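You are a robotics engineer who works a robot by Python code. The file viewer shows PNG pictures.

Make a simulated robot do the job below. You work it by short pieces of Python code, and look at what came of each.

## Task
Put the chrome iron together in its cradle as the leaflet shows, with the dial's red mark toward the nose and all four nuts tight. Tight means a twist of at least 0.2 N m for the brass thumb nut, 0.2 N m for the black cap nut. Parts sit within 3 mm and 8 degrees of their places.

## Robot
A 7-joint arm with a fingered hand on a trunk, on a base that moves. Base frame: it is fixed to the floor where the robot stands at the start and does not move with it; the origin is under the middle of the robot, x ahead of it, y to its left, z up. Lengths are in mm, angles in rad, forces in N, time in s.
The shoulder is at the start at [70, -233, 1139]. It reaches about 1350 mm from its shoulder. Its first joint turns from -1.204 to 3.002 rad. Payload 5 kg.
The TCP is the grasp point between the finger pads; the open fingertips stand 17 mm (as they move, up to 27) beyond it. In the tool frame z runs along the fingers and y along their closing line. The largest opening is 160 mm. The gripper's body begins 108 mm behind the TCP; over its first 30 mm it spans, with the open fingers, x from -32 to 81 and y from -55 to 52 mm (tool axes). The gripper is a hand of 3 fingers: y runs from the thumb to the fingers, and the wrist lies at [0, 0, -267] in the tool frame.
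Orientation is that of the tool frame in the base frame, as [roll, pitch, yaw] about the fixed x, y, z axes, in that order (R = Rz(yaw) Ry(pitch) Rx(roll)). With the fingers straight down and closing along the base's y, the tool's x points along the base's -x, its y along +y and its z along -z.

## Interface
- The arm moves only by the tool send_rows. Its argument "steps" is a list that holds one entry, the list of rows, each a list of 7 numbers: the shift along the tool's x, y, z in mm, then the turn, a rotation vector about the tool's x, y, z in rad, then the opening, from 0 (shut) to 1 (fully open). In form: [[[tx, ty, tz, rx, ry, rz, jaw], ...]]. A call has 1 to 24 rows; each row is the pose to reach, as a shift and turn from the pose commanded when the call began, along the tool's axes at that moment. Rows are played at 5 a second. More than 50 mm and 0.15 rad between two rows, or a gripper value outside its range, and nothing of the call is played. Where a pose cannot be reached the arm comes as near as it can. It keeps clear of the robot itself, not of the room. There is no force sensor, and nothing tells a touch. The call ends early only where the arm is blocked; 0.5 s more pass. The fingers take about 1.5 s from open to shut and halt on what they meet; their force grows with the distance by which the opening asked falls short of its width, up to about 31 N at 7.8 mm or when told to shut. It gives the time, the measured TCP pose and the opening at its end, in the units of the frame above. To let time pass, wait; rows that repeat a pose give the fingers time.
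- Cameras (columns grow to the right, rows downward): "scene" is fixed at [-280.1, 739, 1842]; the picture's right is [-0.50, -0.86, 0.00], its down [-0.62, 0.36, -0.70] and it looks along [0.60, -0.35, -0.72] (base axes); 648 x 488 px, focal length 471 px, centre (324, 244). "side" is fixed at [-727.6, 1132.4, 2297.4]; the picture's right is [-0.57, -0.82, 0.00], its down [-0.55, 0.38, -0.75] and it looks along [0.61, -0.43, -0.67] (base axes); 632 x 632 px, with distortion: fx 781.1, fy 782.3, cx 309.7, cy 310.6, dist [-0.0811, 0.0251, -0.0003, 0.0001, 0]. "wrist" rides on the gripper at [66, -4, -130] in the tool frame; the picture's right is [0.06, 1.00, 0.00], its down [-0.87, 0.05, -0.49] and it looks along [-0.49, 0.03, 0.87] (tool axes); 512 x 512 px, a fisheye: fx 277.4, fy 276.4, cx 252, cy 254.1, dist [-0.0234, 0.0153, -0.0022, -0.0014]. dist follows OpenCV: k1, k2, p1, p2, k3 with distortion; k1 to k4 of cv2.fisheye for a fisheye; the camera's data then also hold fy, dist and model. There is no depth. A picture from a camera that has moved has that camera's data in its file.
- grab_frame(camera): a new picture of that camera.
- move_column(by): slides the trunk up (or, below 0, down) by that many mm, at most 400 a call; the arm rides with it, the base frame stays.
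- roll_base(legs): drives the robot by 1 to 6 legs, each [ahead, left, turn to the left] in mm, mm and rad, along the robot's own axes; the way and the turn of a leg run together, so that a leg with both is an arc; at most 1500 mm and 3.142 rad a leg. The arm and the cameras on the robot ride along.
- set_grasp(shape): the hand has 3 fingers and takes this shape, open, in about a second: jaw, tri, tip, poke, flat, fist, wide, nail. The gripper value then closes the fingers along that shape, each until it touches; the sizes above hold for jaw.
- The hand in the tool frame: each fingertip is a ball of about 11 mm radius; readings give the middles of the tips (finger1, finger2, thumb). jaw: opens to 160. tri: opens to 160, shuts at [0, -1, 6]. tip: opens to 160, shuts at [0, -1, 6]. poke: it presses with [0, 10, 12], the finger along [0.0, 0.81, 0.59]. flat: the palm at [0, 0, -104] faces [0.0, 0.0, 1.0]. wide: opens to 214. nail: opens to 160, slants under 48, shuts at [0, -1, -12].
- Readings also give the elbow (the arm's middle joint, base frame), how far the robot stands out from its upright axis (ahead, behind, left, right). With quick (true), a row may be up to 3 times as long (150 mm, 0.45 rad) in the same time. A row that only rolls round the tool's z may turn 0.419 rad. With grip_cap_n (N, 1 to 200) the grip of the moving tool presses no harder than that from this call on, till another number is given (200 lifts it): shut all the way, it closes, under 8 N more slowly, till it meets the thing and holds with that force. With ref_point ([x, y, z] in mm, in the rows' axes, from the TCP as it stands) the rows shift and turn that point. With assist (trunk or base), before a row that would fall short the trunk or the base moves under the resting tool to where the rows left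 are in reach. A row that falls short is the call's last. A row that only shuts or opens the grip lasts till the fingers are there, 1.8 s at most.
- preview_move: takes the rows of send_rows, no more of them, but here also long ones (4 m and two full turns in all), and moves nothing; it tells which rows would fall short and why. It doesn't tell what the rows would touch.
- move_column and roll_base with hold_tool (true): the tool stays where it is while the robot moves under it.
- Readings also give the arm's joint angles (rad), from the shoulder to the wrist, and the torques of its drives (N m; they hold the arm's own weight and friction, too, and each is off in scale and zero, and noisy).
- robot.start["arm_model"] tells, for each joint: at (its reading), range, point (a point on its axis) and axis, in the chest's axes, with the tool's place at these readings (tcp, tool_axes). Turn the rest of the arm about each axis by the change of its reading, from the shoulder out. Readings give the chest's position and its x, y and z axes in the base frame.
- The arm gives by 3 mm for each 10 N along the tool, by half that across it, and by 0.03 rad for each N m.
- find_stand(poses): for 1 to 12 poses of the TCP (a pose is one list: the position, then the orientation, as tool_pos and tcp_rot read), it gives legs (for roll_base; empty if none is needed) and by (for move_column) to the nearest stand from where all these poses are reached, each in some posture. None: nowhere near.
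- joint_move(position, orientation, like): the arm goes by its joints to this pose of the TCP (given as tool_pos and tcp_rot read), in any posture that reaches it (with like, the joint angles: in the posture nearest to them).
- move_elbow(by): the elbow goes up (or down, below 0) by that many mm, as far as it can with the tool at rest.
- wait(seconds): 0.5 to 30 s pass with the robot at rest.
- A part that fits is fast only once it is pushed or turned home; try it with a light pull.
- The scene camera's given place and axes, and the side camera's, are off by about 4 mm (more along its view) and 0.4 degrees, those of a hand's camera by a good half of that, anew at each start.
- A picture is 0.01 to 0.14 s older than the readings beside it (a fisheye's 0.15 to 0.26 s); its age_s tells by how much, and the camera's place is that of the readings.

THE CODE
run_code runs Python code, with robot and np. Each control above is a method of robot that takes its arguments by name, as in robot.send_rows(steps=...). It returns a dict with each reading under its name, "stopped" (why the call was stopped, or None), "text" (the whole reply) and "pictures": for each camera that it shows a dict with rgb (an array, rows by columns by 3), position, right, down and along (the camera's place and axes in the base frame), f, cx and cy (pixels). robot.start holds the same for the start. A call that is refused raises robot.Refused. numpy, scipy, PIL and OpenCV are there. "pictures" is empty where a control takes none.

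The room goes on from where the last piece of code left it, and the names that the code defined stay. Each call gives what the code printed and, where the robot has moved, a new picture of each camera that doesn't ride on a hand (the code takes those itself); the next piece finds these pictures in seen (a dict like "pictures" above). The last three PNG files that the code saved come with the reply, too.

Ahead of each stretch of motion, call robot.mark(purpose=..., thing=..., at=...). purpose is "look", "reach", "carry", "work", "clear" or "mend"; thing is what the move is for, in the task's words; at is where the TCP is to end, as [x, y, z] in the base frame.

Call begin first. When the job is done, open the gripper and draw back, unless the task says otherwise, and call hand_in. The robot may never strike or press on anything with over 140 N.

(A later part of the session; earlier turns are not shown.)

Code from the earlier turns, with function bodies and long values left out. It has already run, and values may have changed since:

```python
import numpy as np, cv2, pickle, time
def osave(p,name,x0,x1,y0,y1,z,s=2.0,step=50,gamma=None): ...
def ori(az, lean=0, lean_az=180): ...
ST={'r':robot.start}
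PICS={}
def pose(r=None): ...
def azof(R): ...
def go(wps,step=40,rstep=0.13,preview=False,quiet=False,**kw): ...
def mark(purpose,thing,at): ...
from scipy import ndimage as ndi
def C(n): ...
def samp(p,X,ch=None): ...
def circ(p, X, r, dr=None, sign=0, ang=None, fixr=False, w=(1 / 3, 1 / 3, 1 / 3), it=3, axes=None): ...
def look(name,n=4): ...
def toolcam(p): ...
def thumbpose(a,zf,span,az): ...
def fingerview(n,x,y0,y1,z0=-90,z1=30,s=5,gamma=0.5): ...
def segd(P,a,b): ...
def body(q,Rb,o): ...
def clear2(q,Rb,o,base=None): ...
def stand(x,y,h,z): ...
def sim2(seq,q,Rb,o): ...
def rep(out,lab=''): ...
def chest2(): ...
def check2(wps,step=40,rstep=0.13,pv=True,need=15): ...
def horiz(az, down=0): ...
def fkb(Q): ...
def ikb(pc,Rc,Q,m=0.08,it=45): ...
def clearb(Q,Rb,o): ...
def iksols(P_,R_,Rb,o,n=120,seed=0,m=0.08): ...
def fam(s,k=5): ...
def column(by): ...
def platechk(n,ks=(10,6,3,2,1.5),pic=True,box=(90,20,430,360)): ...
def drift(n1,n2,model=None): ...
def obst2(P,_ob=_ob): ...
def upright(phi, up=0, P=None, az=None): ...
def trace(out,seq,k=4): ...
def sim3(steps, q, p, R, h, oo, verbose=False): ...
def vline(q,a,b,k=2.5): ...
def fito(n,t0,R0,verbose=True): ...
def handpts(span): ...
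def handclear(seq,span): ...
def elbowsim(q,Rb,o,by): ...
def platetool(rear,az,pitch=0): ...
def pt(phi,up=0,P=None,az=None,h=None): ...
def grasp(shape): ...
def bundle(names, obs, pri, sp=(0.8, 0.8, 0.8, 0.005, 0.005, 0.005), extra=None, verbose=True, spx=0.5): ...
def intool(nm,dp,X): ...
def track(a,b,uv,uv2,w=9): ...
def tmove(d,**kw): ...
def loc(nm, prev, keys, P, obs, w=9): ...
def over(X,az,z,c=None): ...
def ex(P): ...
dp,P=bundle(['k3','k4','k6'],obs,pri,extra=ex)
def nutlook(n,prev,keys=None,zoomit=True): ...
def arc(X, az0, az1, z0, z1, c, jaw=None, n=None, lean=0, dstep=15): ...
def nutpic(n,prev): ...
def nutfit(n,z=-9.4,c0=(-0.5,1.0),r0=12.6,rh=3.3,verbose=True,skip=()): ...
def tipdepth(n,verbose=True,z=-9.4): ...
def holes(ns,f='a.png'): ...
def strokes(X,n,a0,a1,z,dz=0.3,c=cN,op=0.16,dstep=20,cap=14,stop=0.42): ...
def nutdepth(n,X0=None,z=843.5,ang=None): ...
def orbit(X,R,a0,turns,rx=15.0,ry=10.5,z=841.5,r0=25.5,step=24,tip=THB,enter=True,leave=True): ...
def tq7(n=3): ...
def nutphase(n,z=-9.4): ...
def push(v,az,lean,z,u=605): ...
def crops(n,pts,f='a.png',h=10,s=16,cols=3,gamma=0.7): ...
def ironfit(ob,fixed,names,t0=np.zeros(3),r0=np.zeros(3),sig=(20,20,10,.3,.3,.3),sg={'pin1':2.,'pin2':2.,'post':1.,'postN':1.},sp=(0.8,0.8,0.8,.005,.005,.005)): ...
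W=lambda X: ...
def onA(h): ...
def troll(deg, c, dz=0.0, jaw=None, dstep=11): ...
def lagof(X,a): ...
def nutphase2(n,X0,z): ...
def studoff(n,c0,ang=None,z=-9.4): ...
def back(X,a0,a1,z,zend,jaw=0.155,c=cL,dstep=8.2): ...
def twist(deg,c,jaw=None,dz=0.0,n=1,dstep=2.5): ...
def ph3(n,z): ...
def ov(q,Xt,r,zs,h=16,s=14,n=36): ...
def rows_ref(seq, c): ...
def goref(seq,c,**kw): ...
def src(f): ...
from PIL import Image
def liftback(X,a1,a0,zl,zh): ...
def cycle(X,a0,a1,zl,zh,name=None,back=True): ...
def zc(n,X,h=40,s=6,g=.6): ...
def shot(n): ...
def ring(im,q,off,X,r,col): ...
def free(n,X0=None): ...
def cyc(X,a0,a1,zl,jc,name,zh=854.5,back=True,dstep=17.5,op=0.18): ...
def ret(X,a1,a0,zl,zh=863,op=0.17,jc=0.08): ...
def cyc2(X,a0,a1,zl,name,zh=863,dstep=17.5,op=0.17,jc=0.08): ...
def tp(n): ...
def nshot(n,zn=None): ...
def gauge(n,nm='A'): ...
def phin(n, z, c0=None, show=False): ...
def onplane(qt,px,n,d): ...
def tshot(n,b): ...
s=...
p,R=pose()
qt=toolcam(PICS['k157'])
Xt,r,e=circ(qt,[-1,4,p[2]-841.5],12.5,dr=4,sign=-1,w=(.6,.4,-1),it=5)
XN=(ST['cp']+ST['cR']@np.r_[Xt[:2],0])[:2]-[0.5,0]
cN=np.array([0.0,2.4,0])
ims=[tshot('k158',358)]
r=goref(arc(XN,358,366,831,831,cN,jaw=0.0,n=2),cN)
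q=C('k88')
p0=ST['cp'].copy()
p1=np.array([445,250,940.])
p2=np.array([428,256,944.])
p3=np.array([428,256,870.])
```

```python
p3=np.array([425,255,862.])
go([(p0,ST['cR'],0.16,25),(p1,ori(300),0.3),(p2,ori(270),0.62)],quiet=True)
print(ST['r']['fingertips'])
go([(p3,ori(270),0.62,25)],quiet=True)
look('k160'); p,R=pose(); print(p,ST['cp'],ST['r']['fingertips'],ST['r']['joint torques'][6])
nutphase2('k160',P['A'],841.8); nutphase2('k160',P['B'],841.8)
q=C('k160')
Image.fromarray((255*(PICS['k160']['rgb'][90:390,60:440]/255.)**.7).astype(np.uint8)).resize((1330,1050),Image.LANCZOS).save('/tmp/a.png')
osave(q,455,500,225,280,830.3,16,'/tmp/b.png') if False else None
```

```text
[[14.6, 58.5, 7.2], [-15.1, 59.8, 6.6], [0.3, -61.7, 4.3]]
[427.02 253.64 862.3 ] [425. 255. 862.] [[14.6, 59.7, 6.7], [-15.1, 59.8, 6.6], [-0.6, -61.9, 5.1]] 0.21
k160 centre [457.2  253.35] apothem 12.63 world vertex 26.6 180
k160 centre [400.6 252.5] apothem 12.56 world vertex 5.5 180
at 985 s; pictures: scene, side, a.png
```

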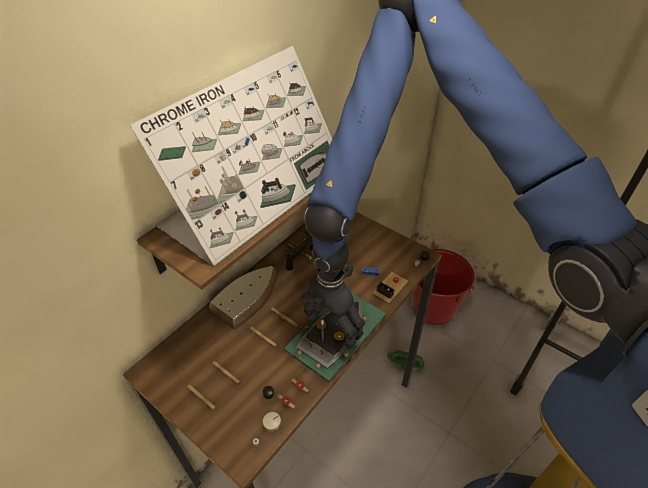

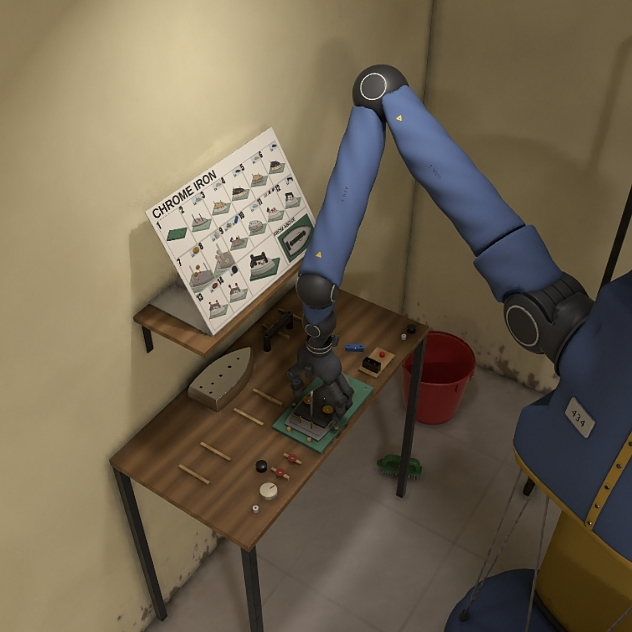

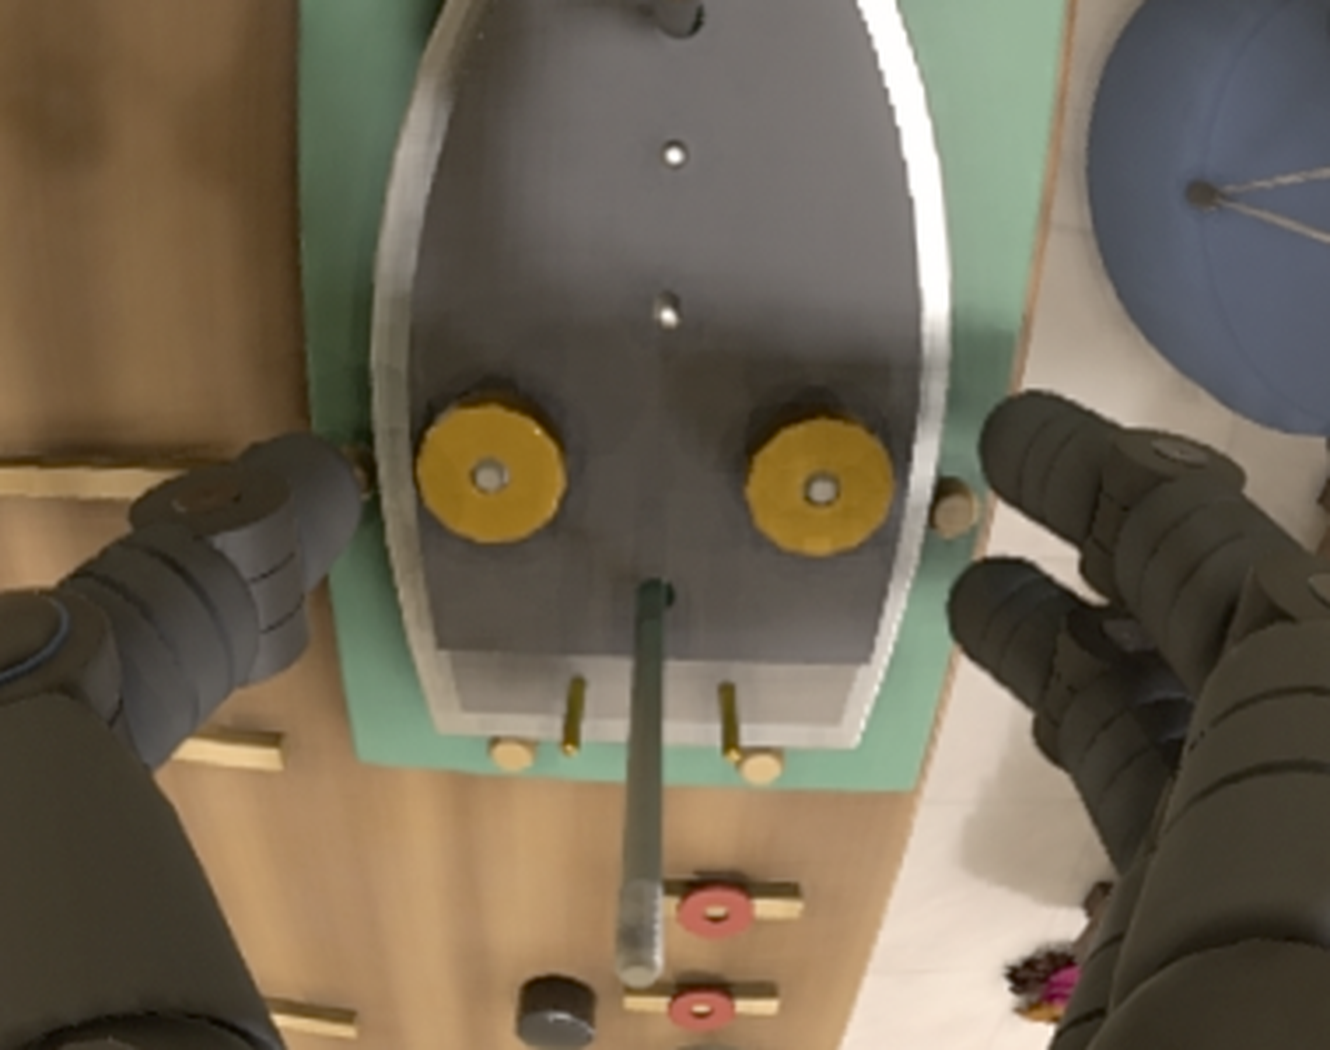

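```python
q=C('k160')
for v_ in (242,253,262):
    us=np.arange(465,485,0.1); pr=ndi.gaussian_filter1d(samp(q,np.c_[us,v_+0*us,830.3+0*us])[:,2].astype(float),3); e1=us[np.argmax(np.gradient(pr)[:130])]
    us=np.arange(372,392,0.1); pr=ndi.gaussian_filter1d(samp(q,np.c_[us,v_+0*us,830.3+0*us])[:,2].astype(float),3); e2=us[70+np.argmin(np.gradient(pr)[70:])]
    print(v_,e1.round(1),e2.round(1))
def nutt(n,X):
    p,R=tp(n); qt=toolcam(PICS[n]); X0=R.T@(np.r_[X[:2],841.7]-p)
    Y,r2,e=circ(qt,X0,3.0,dr=3,sign=-1,w=(-1,0,1.6),it=6); return Y
print(nutt('k160',P['A']),nutt('k160',P['B']))
def sshot(n,nm='A'):
    look(n,2); r=ST['r']; p,R=pose(); Y=nutt(n,P[nm])
    print('--',n,'dev',(p-ST['cp']).round(1),'j7',r['joint torques'][6],'lag %.2f'%((azof(R)-azof(ST['cR'])+180)%360-180),'thumb',r['fingertips'][2],'nut',Y[:2].round(1),end=' ')
    phin(n,Y[2],Y)
    im=zc(n,np.r_[P[nm][:2],841.7],h=50,s=4)[0]; cv2.putText(im,n,(5,20),0,0.7,(255,255,0),2); return im
Y=nutt('k160',P['A'])
# thumb centre 25 from the nut's axis, 4 mm before the apex
p=ST['cp']+ST['cR']@np.array([Y[0]-4,Y[1]-25+61.8,0]); p[2]=847; print(p)
go([(p+[2,0,6],ST['cR'],0.62,10),(p,ST['cR'],0.62,8)],quiet=True)
ims=[sshot('k161')]
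for i in range(2):
    go([(ST['cp']+[-3,0,0],ST['cR'],0.62)],quiet=True); ims.append(sshot('k%d'%(162+i)))
Image.fromarray(np.hstack(ims)).save('/tmp/a.png')
```

```text
242 474.4 382.5
253 474.2 382.0
262 473.7 381.4
[  0.32 -29.79  20.71] [ 0.65 26.84 20.51]
[417.99 258.68 847.  ]
-- k161 dev [ 1.3 -1.1 -0.1] j7 0.08 lag -0.01 thumb [-0.6, -61.9, 5.1] nut [  4.5 -35.9] k161 az 270.0 centre [  4.3 -36.3] apo 12.60 tool 5.3 world 24.7 n 175 cost 0.48 worst 0.48
-- k162 dev [ 1.7 -1.  -0.6] j7 0.23 lag 0.05 thumb [0.3, -62.9, 5.1] nut [  5.5 -38.6] k162 az 270.0 centre [  5.4 -38.9] apo 12.55 tool 2.9 world 27.1 n 163 cost 0.51 worst 0.54
-- k163 dev [ 1.5 -1.5  0. ] j7 0.24 lag 0.10 thumb [0.4, -62.7, 5.4] nut [  6.2 -41.3] k163 az 270.1 centre [  6.  -41.6] apo 12.53 tool 24.8 world 5.3 n 142 cost 0.36 worst 0.38
at 990 s; pictures: scene, side, a.png
```

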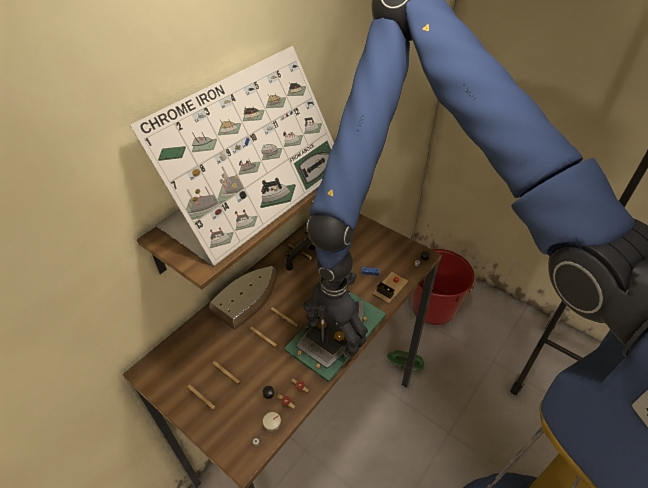

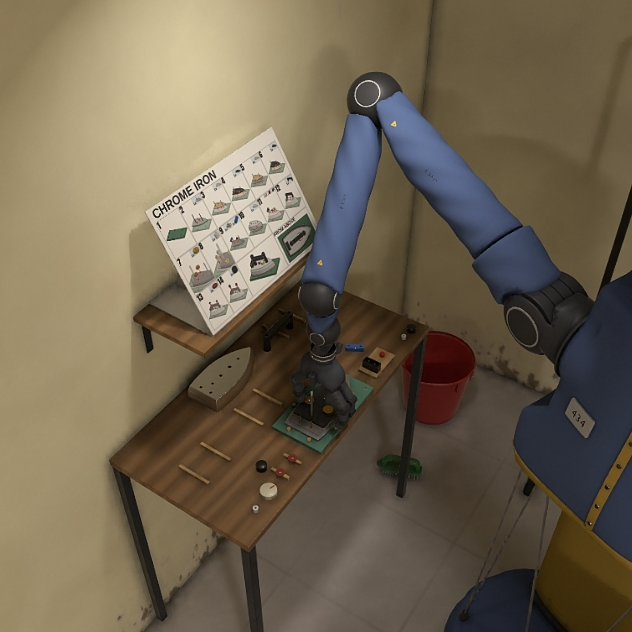

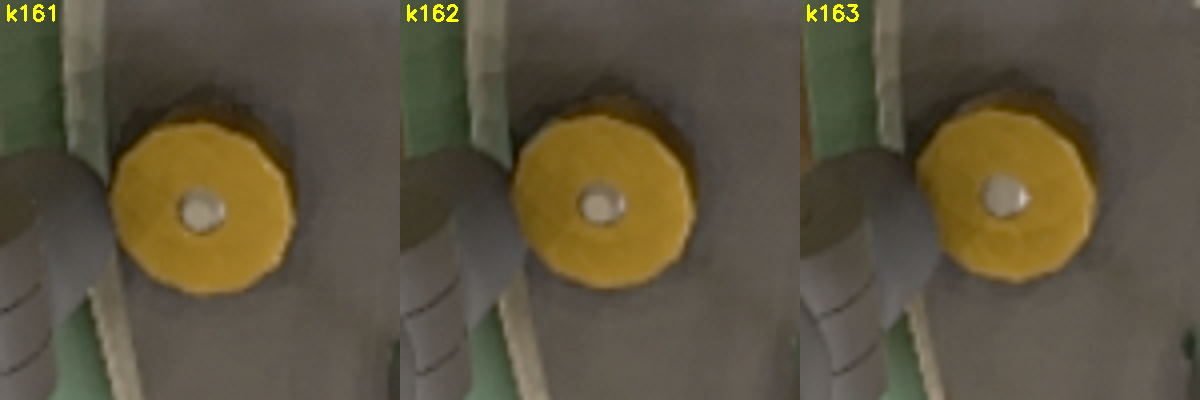

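```python
ims=[]
for i,d in enumerate([(-2,-3),(-1.5,-3),(0,-2.5),(0,-2.5)]):
    go([(ST['cp']+[d[0],d[1],0],ST['cR'],0.62)],quiet=True); print('end j7',ST['r']['joint torques'][6]); ims.append(sshot('k%d'%(164+i)))
Image.fromarray(np.hstack(ims)).save('/tmp/a.png')
```

```text
end j7 0.28
-- k164 dev [ 4.3 -1.1 -0.8] j7 0.33 lag 0.33 thumb [0.4, -62.7, 5.4] nut [  6.1 -43.2] k164 az 270.3 centre [  5.9 -43.5] apo 12.48 tool 18.6 world 11.7 n 127 cost 0.35 worst 0.36
end j7 0.3
-- k165 dev [ 2.9 -0.6 -0.6] j7 0.15 lag -0.07 thumb [-0.3, -63.7, 5.5] nut [  1.3 -44.6] k165 az 269.9 centre [  1.1 -44.9] apo 12.56 tool 1.2 world 28.7 n 132 cost 0.33 worst 0.33
end j7 0.17
-- k166 dev [ 2.9 -2.3 -0.5] j7 0.18 lag 0.05 thumb [0.3, -64.3, 3.7] nut [ -0.5 -44.9] k166 az 270.0 centre [ -0.6 -45.3] apo 12.53 tool 4.5 world 25.5 n 133 cost 0.34 worst 0.35
end j7 0.2
-- k167 dev [ 2.8 -1.4 -0.3] j7 0.28 lag 0.10 thumb [0.3, -64.3, 3.7] nut [ -3.5 -45.1] k167 az 270.1 centre [ -3.6 -45.4] apo 12.60 tool 12.8 world 17.4 n 137 cost 0.37 worst 0.38
at 999 s; pictures: scene, side, a.png
```

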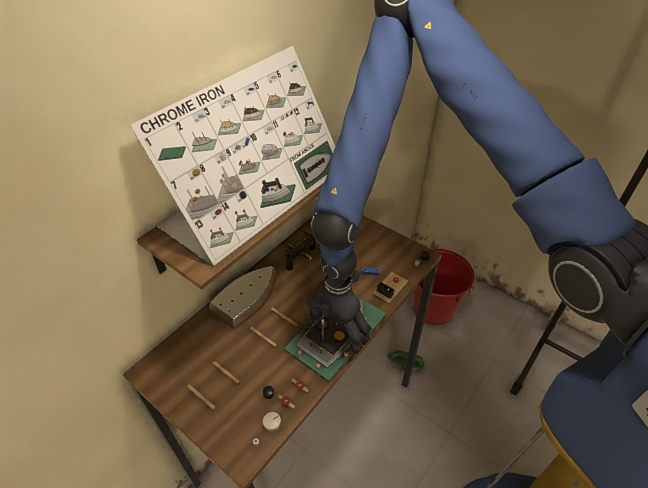

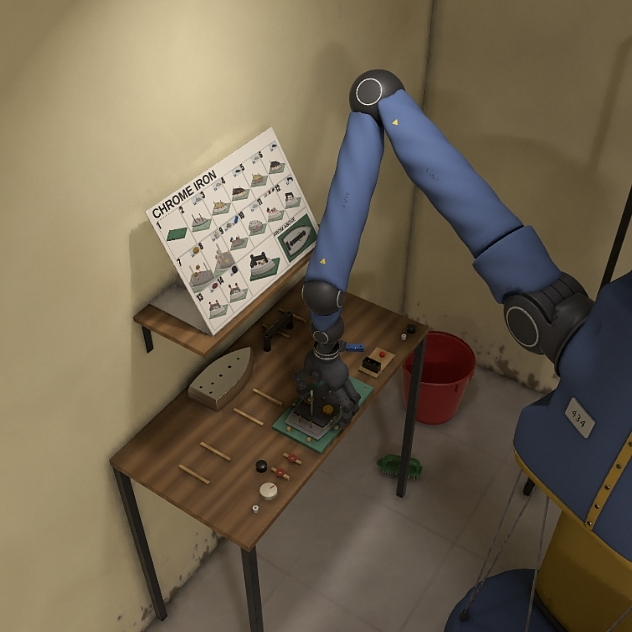

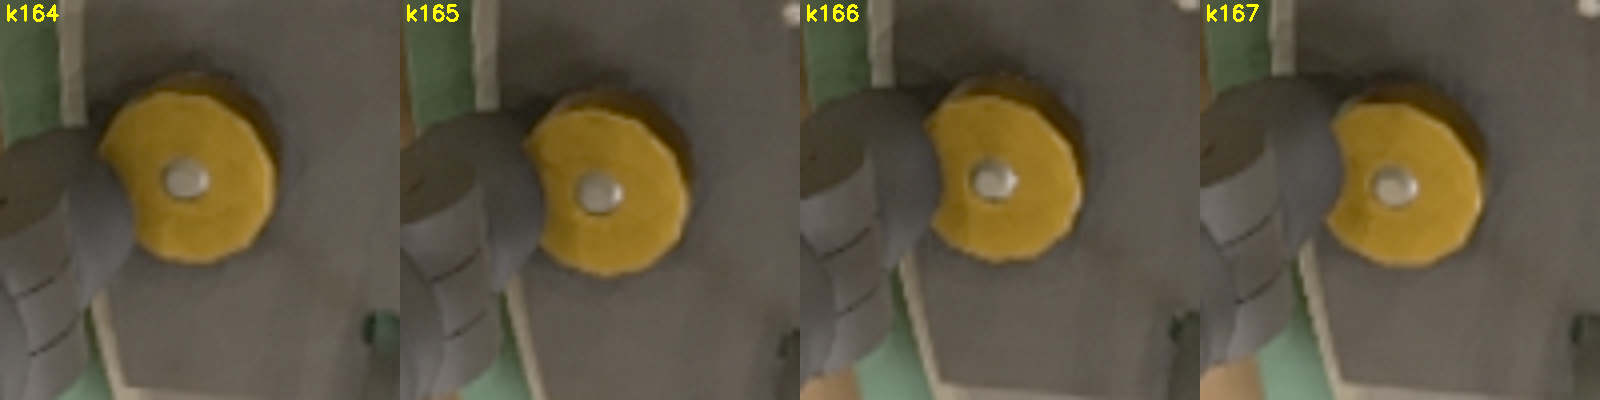

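```python
NA=np.array([456.7,249.9])
def th(d,dv,h,N=None): 
    N=NA if N is None else N
    return np.array([N[0]+d-61.9-1.5,N[1]+dv+1.2,841.7+h+5.4])
R=ST['cR']
go([(ST['cp']+[0,-2.5,0],R,0.62),(th(26,-6,6),R,0.62),(th(24,6,11),R,0.62),(th(17,4.8,5),R,0.62),(th(12.5,4,0),R,0.62)],quiet=True)
ims=[sshot('k168')]; print(ST['r']['fingertips'])
go([(th(9,4,-3.5),R,0.62)],quiet=True)
ims.append(sshot('k169'))
Image.fromarray(np.hstack(ims)).save('/tmp/a.png')
```

```text
-- k168 dev [ 3.   1.6 -0.2] j7 0.5 lag 0.62 thumb [0.4, -63.7, 4.2] nut [  8.4 -46.9] k168 az 270.6 centre [  8.2 -47.3] apo 12.55 tool 19.5 world 11.1 n 113 cost 0.25 worst 1.03
[[14.6, 59.7, 6.7], [-15.1, 59.8, 6.6], [0.4, -63.7, 4.2]]
-- k169 dev [5.9 3.3 0.4] j7 0.58 lag 0.79 thumb [-0.1, -65.3, 3.7] nut [  9.2 -48.7] k169 az 270.8 centre [  9.1 -48.9] apo 12.47 tool 19.0 world 11.8 n 110 cost 0.32 worst 0.32
at 1006 s; pictures: scene, side, a.png
```

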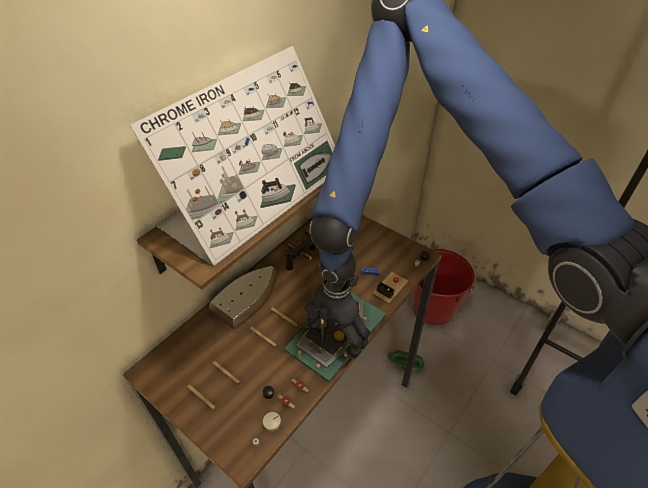

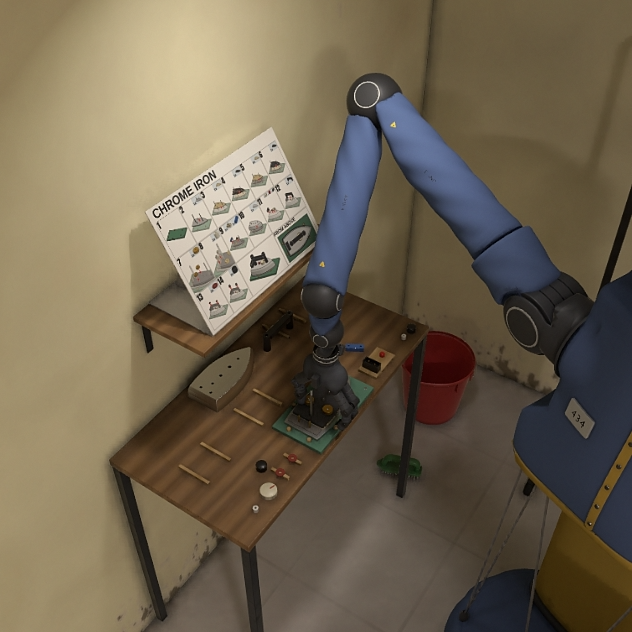

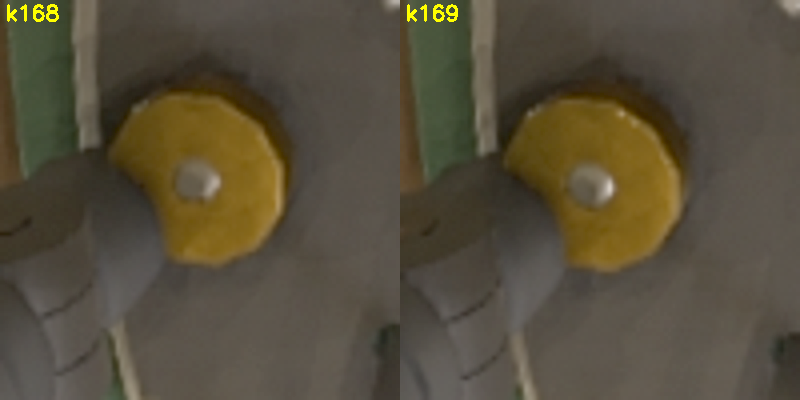

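```python
p0=ST['cp'].copy(); print(p0)
w=[(p0+[-17,-62,7],R,0.62),(p0+[-8,-66,24],R,0.62)]
print(check2(w))
import types
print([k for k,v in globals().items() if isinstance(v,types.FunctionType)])
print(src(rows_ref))
```

```text
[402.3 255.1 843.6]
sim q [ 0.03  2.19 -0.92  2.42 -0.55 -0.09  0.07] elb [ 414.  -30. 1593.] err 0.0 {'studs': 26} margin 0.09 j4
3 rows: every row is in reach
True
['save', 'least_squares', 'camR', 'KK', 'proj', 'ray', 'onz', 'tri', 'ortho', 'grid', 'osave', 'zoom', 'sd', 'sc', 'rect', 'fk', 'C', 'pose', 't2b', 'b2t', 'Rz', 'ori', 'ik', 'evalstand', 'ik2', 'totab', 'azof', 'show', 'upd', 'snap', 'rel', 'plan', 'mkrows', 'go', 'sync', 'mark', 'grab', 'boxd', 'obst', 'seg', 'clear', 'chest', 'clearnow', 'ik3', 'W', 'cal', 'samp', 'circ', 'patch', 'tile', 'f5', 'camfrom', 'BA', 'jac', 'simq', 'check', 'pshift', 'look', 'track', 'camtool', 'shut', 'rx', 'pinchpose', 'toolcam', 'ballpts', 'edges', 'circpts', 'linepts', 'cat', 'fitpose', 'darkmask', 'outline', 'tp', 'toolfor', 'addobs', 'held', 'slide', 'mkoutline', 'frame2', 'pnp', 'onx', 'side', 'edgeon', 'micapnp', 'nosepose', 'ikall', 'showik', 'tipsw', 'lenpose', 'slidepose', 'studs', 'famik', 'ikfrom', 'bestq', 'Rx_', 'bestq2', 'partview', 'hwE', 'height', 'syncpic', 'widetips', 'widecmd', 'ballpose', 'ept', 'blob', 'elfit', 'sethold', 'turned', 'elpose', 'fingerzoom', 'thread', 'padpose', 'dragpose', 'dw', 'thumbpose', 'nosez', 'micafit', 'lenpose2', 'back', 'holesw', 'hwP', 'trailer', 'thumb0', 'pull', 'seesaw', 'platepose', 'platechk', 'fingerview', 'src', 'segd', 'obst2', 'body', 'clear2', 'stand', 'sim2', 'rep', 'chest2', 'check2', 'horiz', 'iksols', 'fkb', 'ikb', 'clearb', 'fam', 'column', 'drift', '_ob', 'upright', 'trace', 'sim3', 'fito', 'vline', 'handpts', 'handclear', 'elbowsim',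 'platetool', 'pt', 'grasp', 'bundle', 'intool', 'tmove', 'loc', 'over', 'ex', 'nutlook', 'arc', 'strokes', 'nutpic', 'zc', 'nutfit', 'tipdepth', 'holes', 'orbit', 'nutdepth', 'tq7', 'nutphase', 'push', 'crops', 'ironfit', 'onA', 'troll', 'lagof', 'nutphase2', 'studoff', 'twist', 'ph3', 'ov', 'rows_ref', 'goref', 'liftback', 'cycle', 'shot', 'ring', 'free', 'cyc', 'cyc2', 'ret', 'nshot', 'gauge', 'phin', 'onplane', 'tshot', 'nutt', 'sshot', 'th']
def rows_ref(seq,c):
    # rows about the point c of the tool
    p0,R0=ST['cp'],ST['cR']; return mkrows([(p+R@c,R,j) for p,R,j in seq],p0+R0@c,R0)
at 1009 s; pictures: scene, side
```

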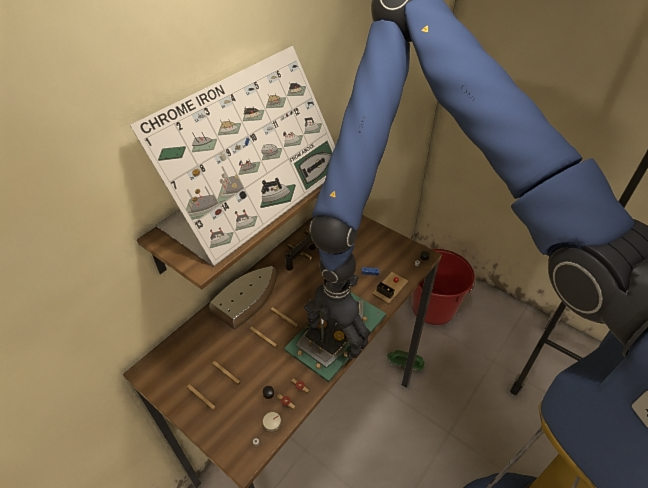

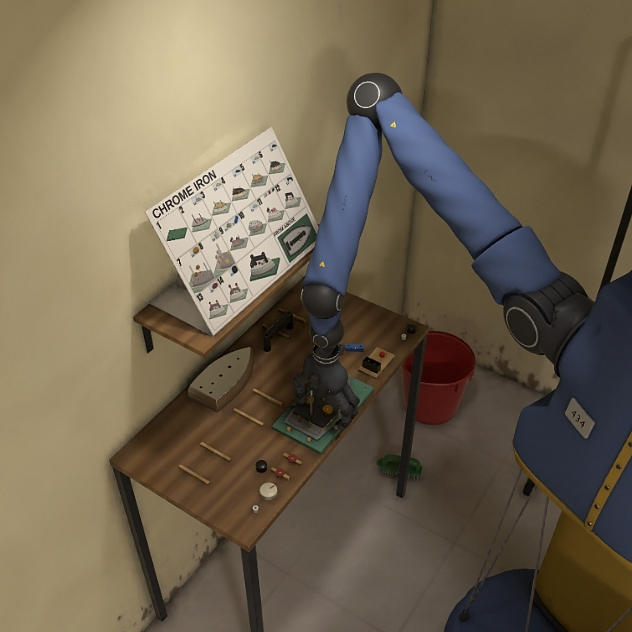

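```python
r=goref([(p0+[-15,-60,6],R,0.62),(p0+[-4,-62,22],R,0.62)],np.zeros(3),quick=True)
print(r['stopped'],pose()[0],r['fingertips'])
look('k170'); nutphase2('k170',P['A'],841.8); nutphase2('k170',P['B'],841.8); print(gauge('k170'))
Image.fromarray((255*(PICS['k170']['rgb'][90:420,60:440]/255.)**.7).astype(np.uint8)).resize((1140,990),Image.LANCZOS).save('/tmp/a.png')
```

```text
None [399.51 191.27 864.1 ] [[14.6, 59.7, 6.7], [-15.1, 59.8, 6.6], [1.1, -61.0, 5.6]]
k170 centre [457.05 249.82] apothem 12.58 world vertex 9.4 180
k170 centre [401.04 250.55] apothem 12.60 world vertex 19.7 180
(np.float64(0.987343483588771), np.float64(0.38778014861871574), np.float64(0.24943041191346457), np.float64(31.557550028901403), np.float64(12.714176014946942), np.float64(0.8966367700621923))
at 1014 s; pictures: scene, side, a.png
```

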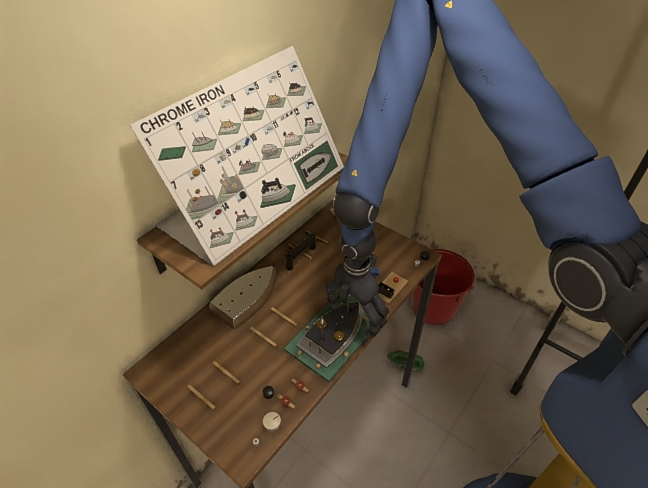

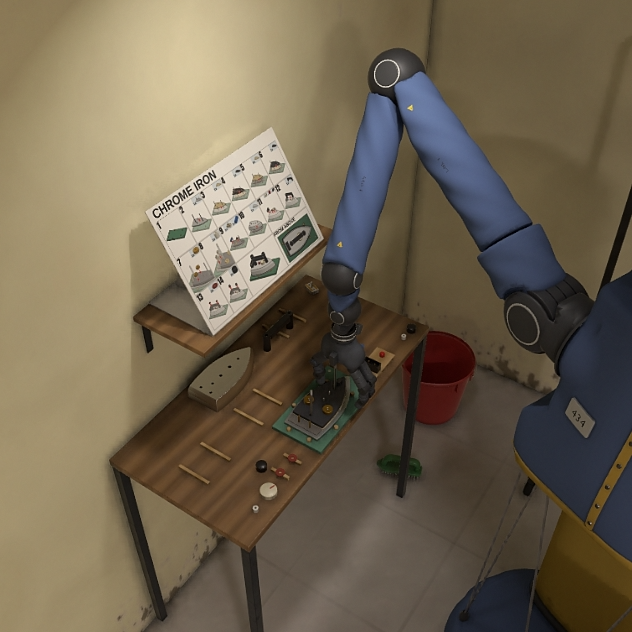

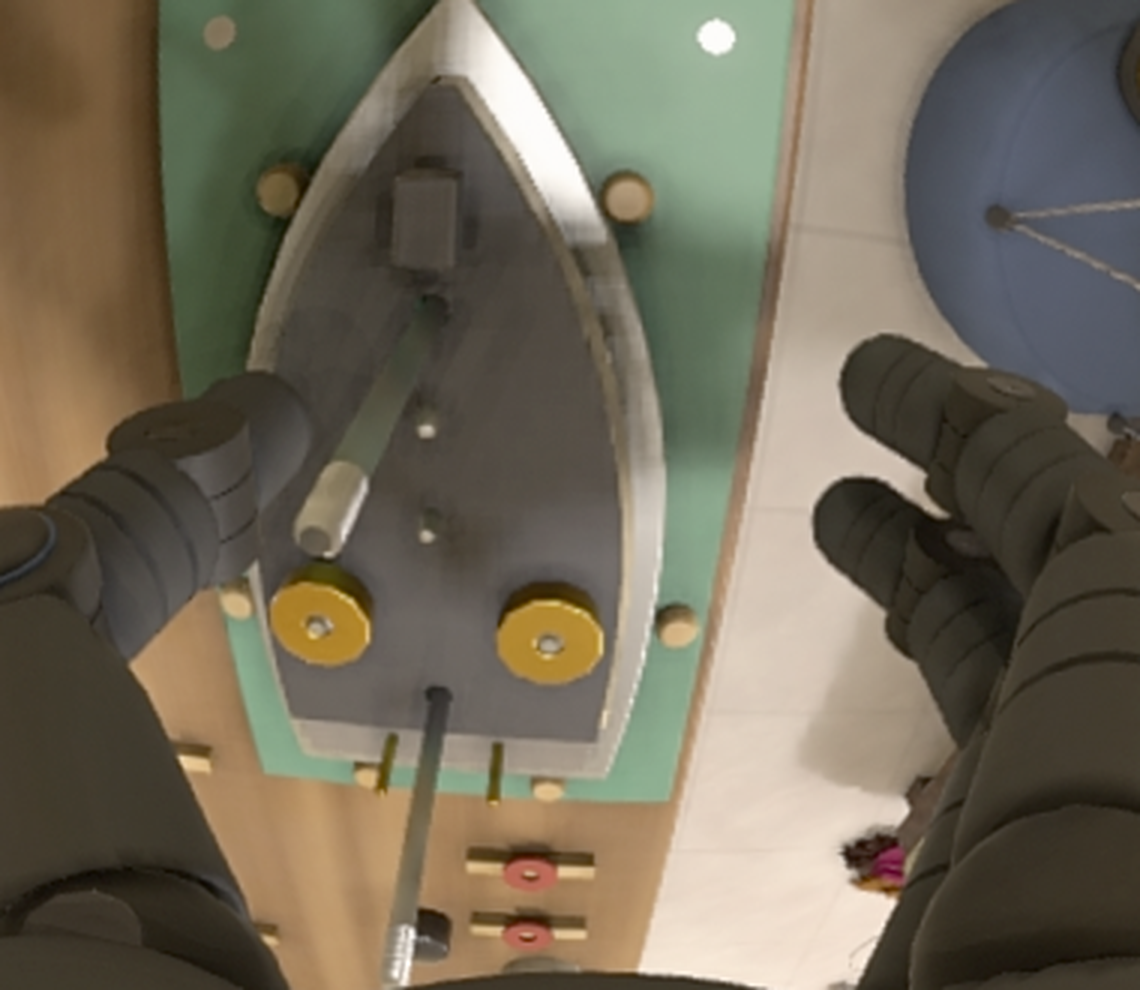

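```python
for i in range(157,171):
    n='k%d'%i
    try: nutphase2(n,P['B'],841.8)
    except Exception as e: print(n,e)
ims=[]
for n,nm in [('k160','B'),('k165','B'),('k170','B'),('k160','A'),('k169','A'),('k170','A')]:
    q=C(n); X,r,e=circ(q,np.r_[P[nm][:2],841.8],12.5,dr=4,sign=-1,w=(.6,.4,-1),it=5)
    s=14; g=np.arange(-16,16,1/s); U_,V_=np.meshgrid(g,-g); Y=np.stack([X[0]+U_,X[1]+V_,841.8+0*U_],-1)
    o=np.ascontiguousarray((255*(np.clip(samp(q,Y),0,255)/255.)**.6).astype(np.uint8))
    for k in range(12):
        a=np.radians(30*k); cv2.line(o,(int((16+13.5*np.cos(a))*s),int((16-13.5*np.sin(a))*s)),(int((16+15.5*np.cos(a))*s),int((16-15.5*np.sin(a))*s)),(255,0,255),1)
    cv2.putText(o,n+nm,(5,20),0,0.7,(255,255,0),2); ims.append(o)
Image.fromarray(np.vstack([np.hstack(ims[:3]),np.hstack(ims[3:])])).save('/tmp/a.png')
```

```text
k157 centre [399.21 253.05] apothem 12.52 world vertex 3.0 174
k158 centre [400.24 250.49] apothem 12.43 world vertex 4.0 179
k159 centre [399.44 249.31] apothem 12.49 world vertex 5.5 180
k160 centre [400.6 252.5] apothem 12.56 world vertex 5.5 180
k161 centre [399.   252.35] apothem 12.55 world vertex 5.5 180
k162 centre [399.17 251.36] apothem 12.54 world vertex 5.1 180
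k163 centre [398.81 250.89] apothem 12.53 world vertex 4.9 180
k164 centre [401.79 249.39] apothem 12.51 world vertex 4.9 180
k165 centre [400.04 251.  ] apothem 12.53 world vertex 6.6 180
k166 centre [400.52 248.64] apothem 12.52 world vertex 8.4 180
k167 centre [400.28 250.21] apothem 12.58 world vertex 8.8 180
k168 centre [399.92 249.33] apothem 12.53 world vertex 20.5 180
k169 centre [401.24 250.6 ] apothem 12.46 world vertex 19.5 180
k170 centre [401.04 250.55] apothem 12.60 world vertex 19.7 180
at 1014 s; pictures: a.png
```

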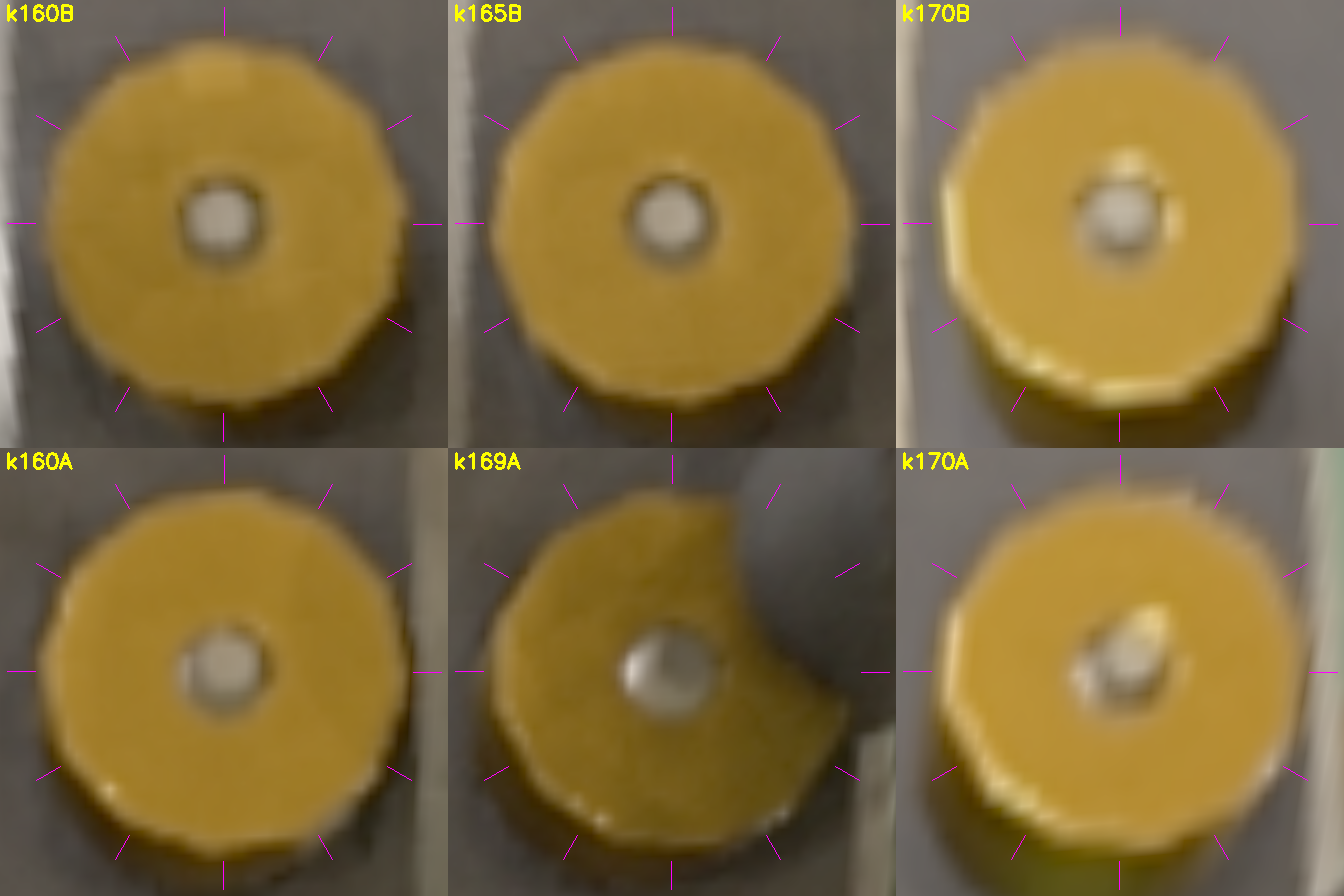

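```python
NA=np.array([457.0,249.8])
go([(th(28,-30,14),R,0.62),(th(27,-7,2),R,0.62),(th(19,-5,1),R,0.62),(th(17.5,1,1),R,0.62,3)],quiet=True)
ims=[sshot('k171')]; nutphase2('k171',P['B'],841.8)
Image.fromarray(np.hstack(ims)).save('/tmp/a.png')
```

```text
-- k171 dev [ 3.2 -3.2 -0.3] j7 0.0 lag -0.13 thumb [0.6, -63.0, 5.8] nut [ -3.2 -42. ] k171 az 269.9 centre [ -3.4 -42.2] apo 12.52 tool 15.3 world 14.6 n 152 cost 0.47 worst 0.49
k171 centre [400.35 251.41] apothem 12.51 world vertex 22.5 180
at 1017 s; pictures: scene, side, a.png
```

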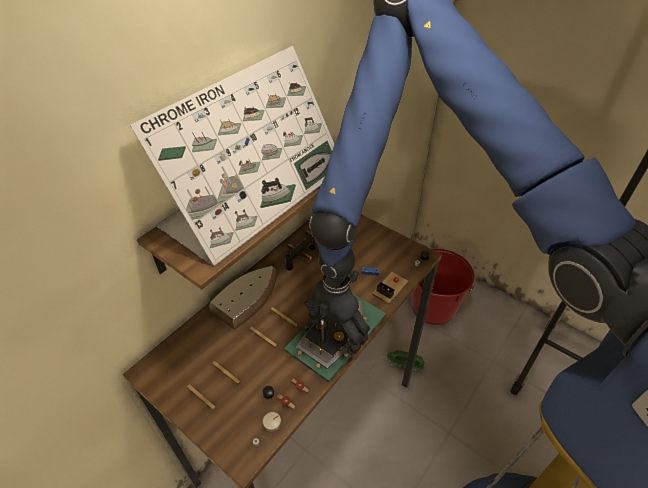

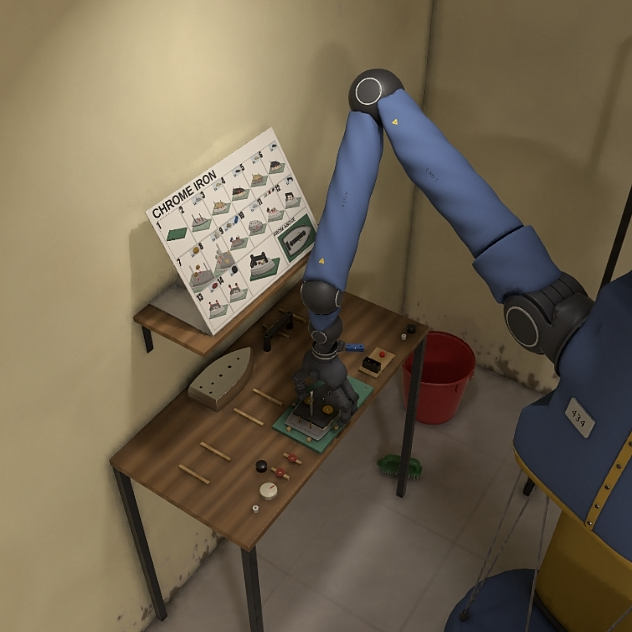

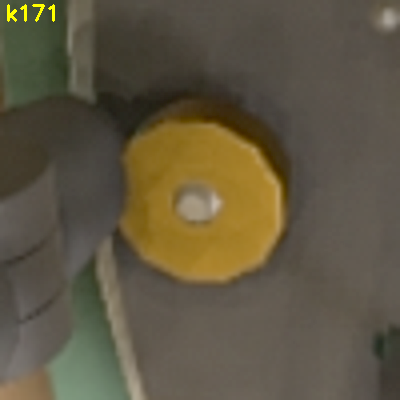

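```python
go([(th(17.5,6,1),R,0.62,3)],quiet=True)
ims=[sshot('k172')]; nutphase2('k172',P['B'],841.8)
Image.fromarray(np.hstack(ims)).save('/tmp/a.png')
```

```text
-- k172 dev [ 1.4 -1.6 -1.1] j7 0.08 lag -0.01 thumb [0.4, -61.9, 4.8] nut [  3.6 -42.6] k172 az 270.0 centre [  3.5 -42.8] apo 12.51 tool 28.5 world 1.5 n 132 cost 0.28 worst 0.28
k172 centre [399.24 252.46] apothem 12.50 world vertex 21.0 180
at 1022 s; pictures: scene, side, a.png
```

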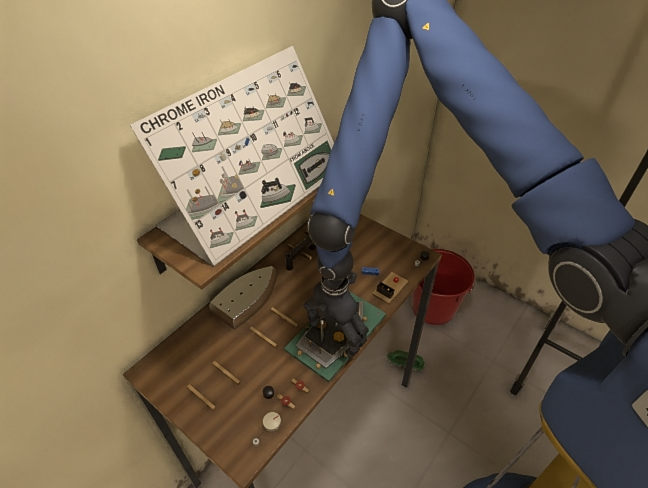

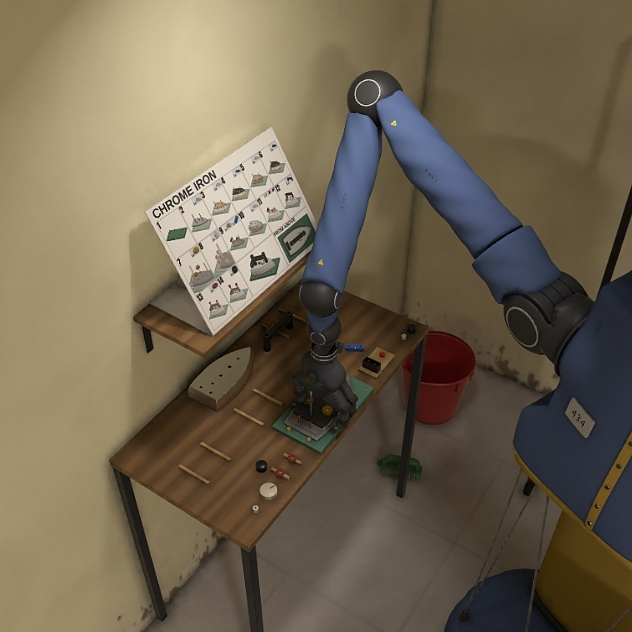

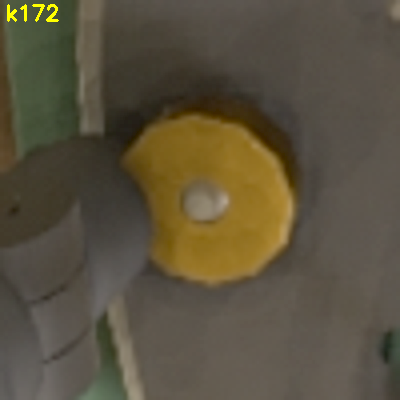

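```python
def closest(poly,c):
    best=None
    for i in range(len(poly)):
        a,b=poly[i],poly[(i+1)%len(poly)]; t=np.clip((c-a)@(b-a)/((b-a)@(b-a)),0,1); p=a+t*(b-a); d=np.linalg.norm(c-p)
        if best is None or d<best[0]: best=(d,p)
    return best
def ballT(ph,c,Rb,ro=12.9,ri=3.4,k=1.25):
    T=0;F=np.zeros(2);n=0;cr=0
    for j in range(12):
        a0,a1=np.radians(ph+30*j),np.radians(ph+30*j+30); e=lambda a:np.array([np.cos(a),np.sin(a)])
        d,p=closest([ri*e(a0),ro*e(a0),ro*e(a1),ri*e(a1)],c)
        if d<Rb:
            f=k*(Rb-d)*(p-c)/d; T+=p[0]*f[1]-p[1]*f[0]; F+=f; n+=1; cr+=np.sum((p+(p-c)/d*(Rb-d)/2)**2)
    return T/1000,np.linalg.norm(F),n,cr
for d in (22,19,17,15.5):
    o=np.array([ballT(ph,np.array([d,0.]),11.7) for ph in np.arange(0,30,2.5)]); print(d,'T',o[:,0].round(3),'F %.1f n %.1f sum r2 %.0f'%tuple(o[:,1:].mean(0)))
```

```text
22 T [-0.    0.01  0.02  0.01  0.01  0.01  0.   -0.01 -0.01 -0.01 -0.02 -0.01] F 6.4 n 2.8 sum r2 393
19 T [ 0.    0.01  0.02  0.01  0.01  0.    0.   -0.   -0.01 -0.01 -0.02 -0.01] F 16.4 n 3.4 sum r2 428
17 T [ 0.    0.03  0.04  0.03  0.02  0.01  0.   -0.01 -0.02 -0.03 -0.04 -0.03] F 22.6 n 3.9 sum r2 479
15.5 T [-0.    0.06  0.06  0.06  0.04  0.03  0.   -0.03 -0.04 -0.06 -0.06 -0.06] F 26.1 n 4.2 sum r2 504
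at 1022 s; pictures: none, as the robot has not moved
```

```python
Y=nutt('k172',P['A']); p,Rr=tp('k172'); print((p+Rr@Y).round(1))
NA=np.array([456.3,251.3])
def spin(N,a0,n,R0,R1,h0,h1,step=103,Rr=None,base=None):
    w=[]
    for i in range(n):
        t=i/(n-1); a=np.radians(a0-step*(i+1)); Rc=R0+(R1-R0)*t; h=h0+(h1-h0)*min(1,2*t)
        c=th(0,0,h,N) if base is None else base+[0,0,h]
        w.append((c+[Rc*np.cos(a),Rc*np.sin(a),0],ST['cR'],ST['jaw']))
    return w
w=spin(NA,30,17,26,15,2,-2.5)
last=w[-1][0]; a=np.radians(30-103*18); c=th(0,0,16,NA)
w+=[(c+[18*np.cos(a),18*np.sin(a),0],R,0.62),(th(14,-14,24,NA),R,0.62)]
print(np.round([x[0]-th(0,0,0,NA) for x in w],0).tolist())
r=goref(w,np.zeros(3),quick=True)
print(r['stopped'],pose()[0],r['fingertips'],r['clock'])
look('k173'); nutphase2('k173',P['A'],841.8); nutphase2('k173',P['B'],841.8); print(gauge('k173'))
Image.fromarray((255*(PICS['k173']['rgb'][90:420,60:440]/255.)**.7).astype(np.uint8)).resize((1140,990),Image.LANCZOS).save('/tmp/a.png')
```

```text
[455.2 251.8 841.7]
[[8.0, -25.0, 2.0], [-25.0, -2.0, 1.0], [4.0, 24.0, 1.0], [22.0, -9.0, 0.0], [-13.0, -19.0, -0.0], [-15.0, 17.0, -1.0], [19.0, 11.0, -1.0], [6.0, -20.0, -2.0], [-20.0, -1.0, -2.0], [3.0, 20.0, -2.0], [18.0, -7.0, -2.0], [-11.0, -15.0, -2.0], [-12.0, 13.0, -2.0], [15.0, 8.0, -2.0], [4.0, -16.0, -2.0], [-16.0, -1.0, -2.0], [3.0, 15.0, -2.0], [16.0, -7.0, 16.0], [14.0, -14.0, 24.0]]
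STOPPED stopped in row 12: the arm was blocked; the commanded pose is now the measured one
stopped in row 12: the arm was blocked; the commanded pose is now the measured one [385.51 240.36 847.1 ] [[15.7, 59.2, 6.3], [-15.1, 59.8, 6.6], [0.4, -61.9, 4.8]] 1027.3
k173 centre [456.83 253.54] apothem 11.86 world vertex 22.5 93
k173 centre [401.36 253.52] apothem 12.63 world vertex 21.3 180
(np.float64(1.9052983105700547), np.float64(-1.6187081394995344), np.float64(1.8198683297392), np.float64(34.54447414589208), np.float64(12.53532804823946), np.float64(0.7821143699777029))
at 1029 s; pictures: scene, side, a.png
```

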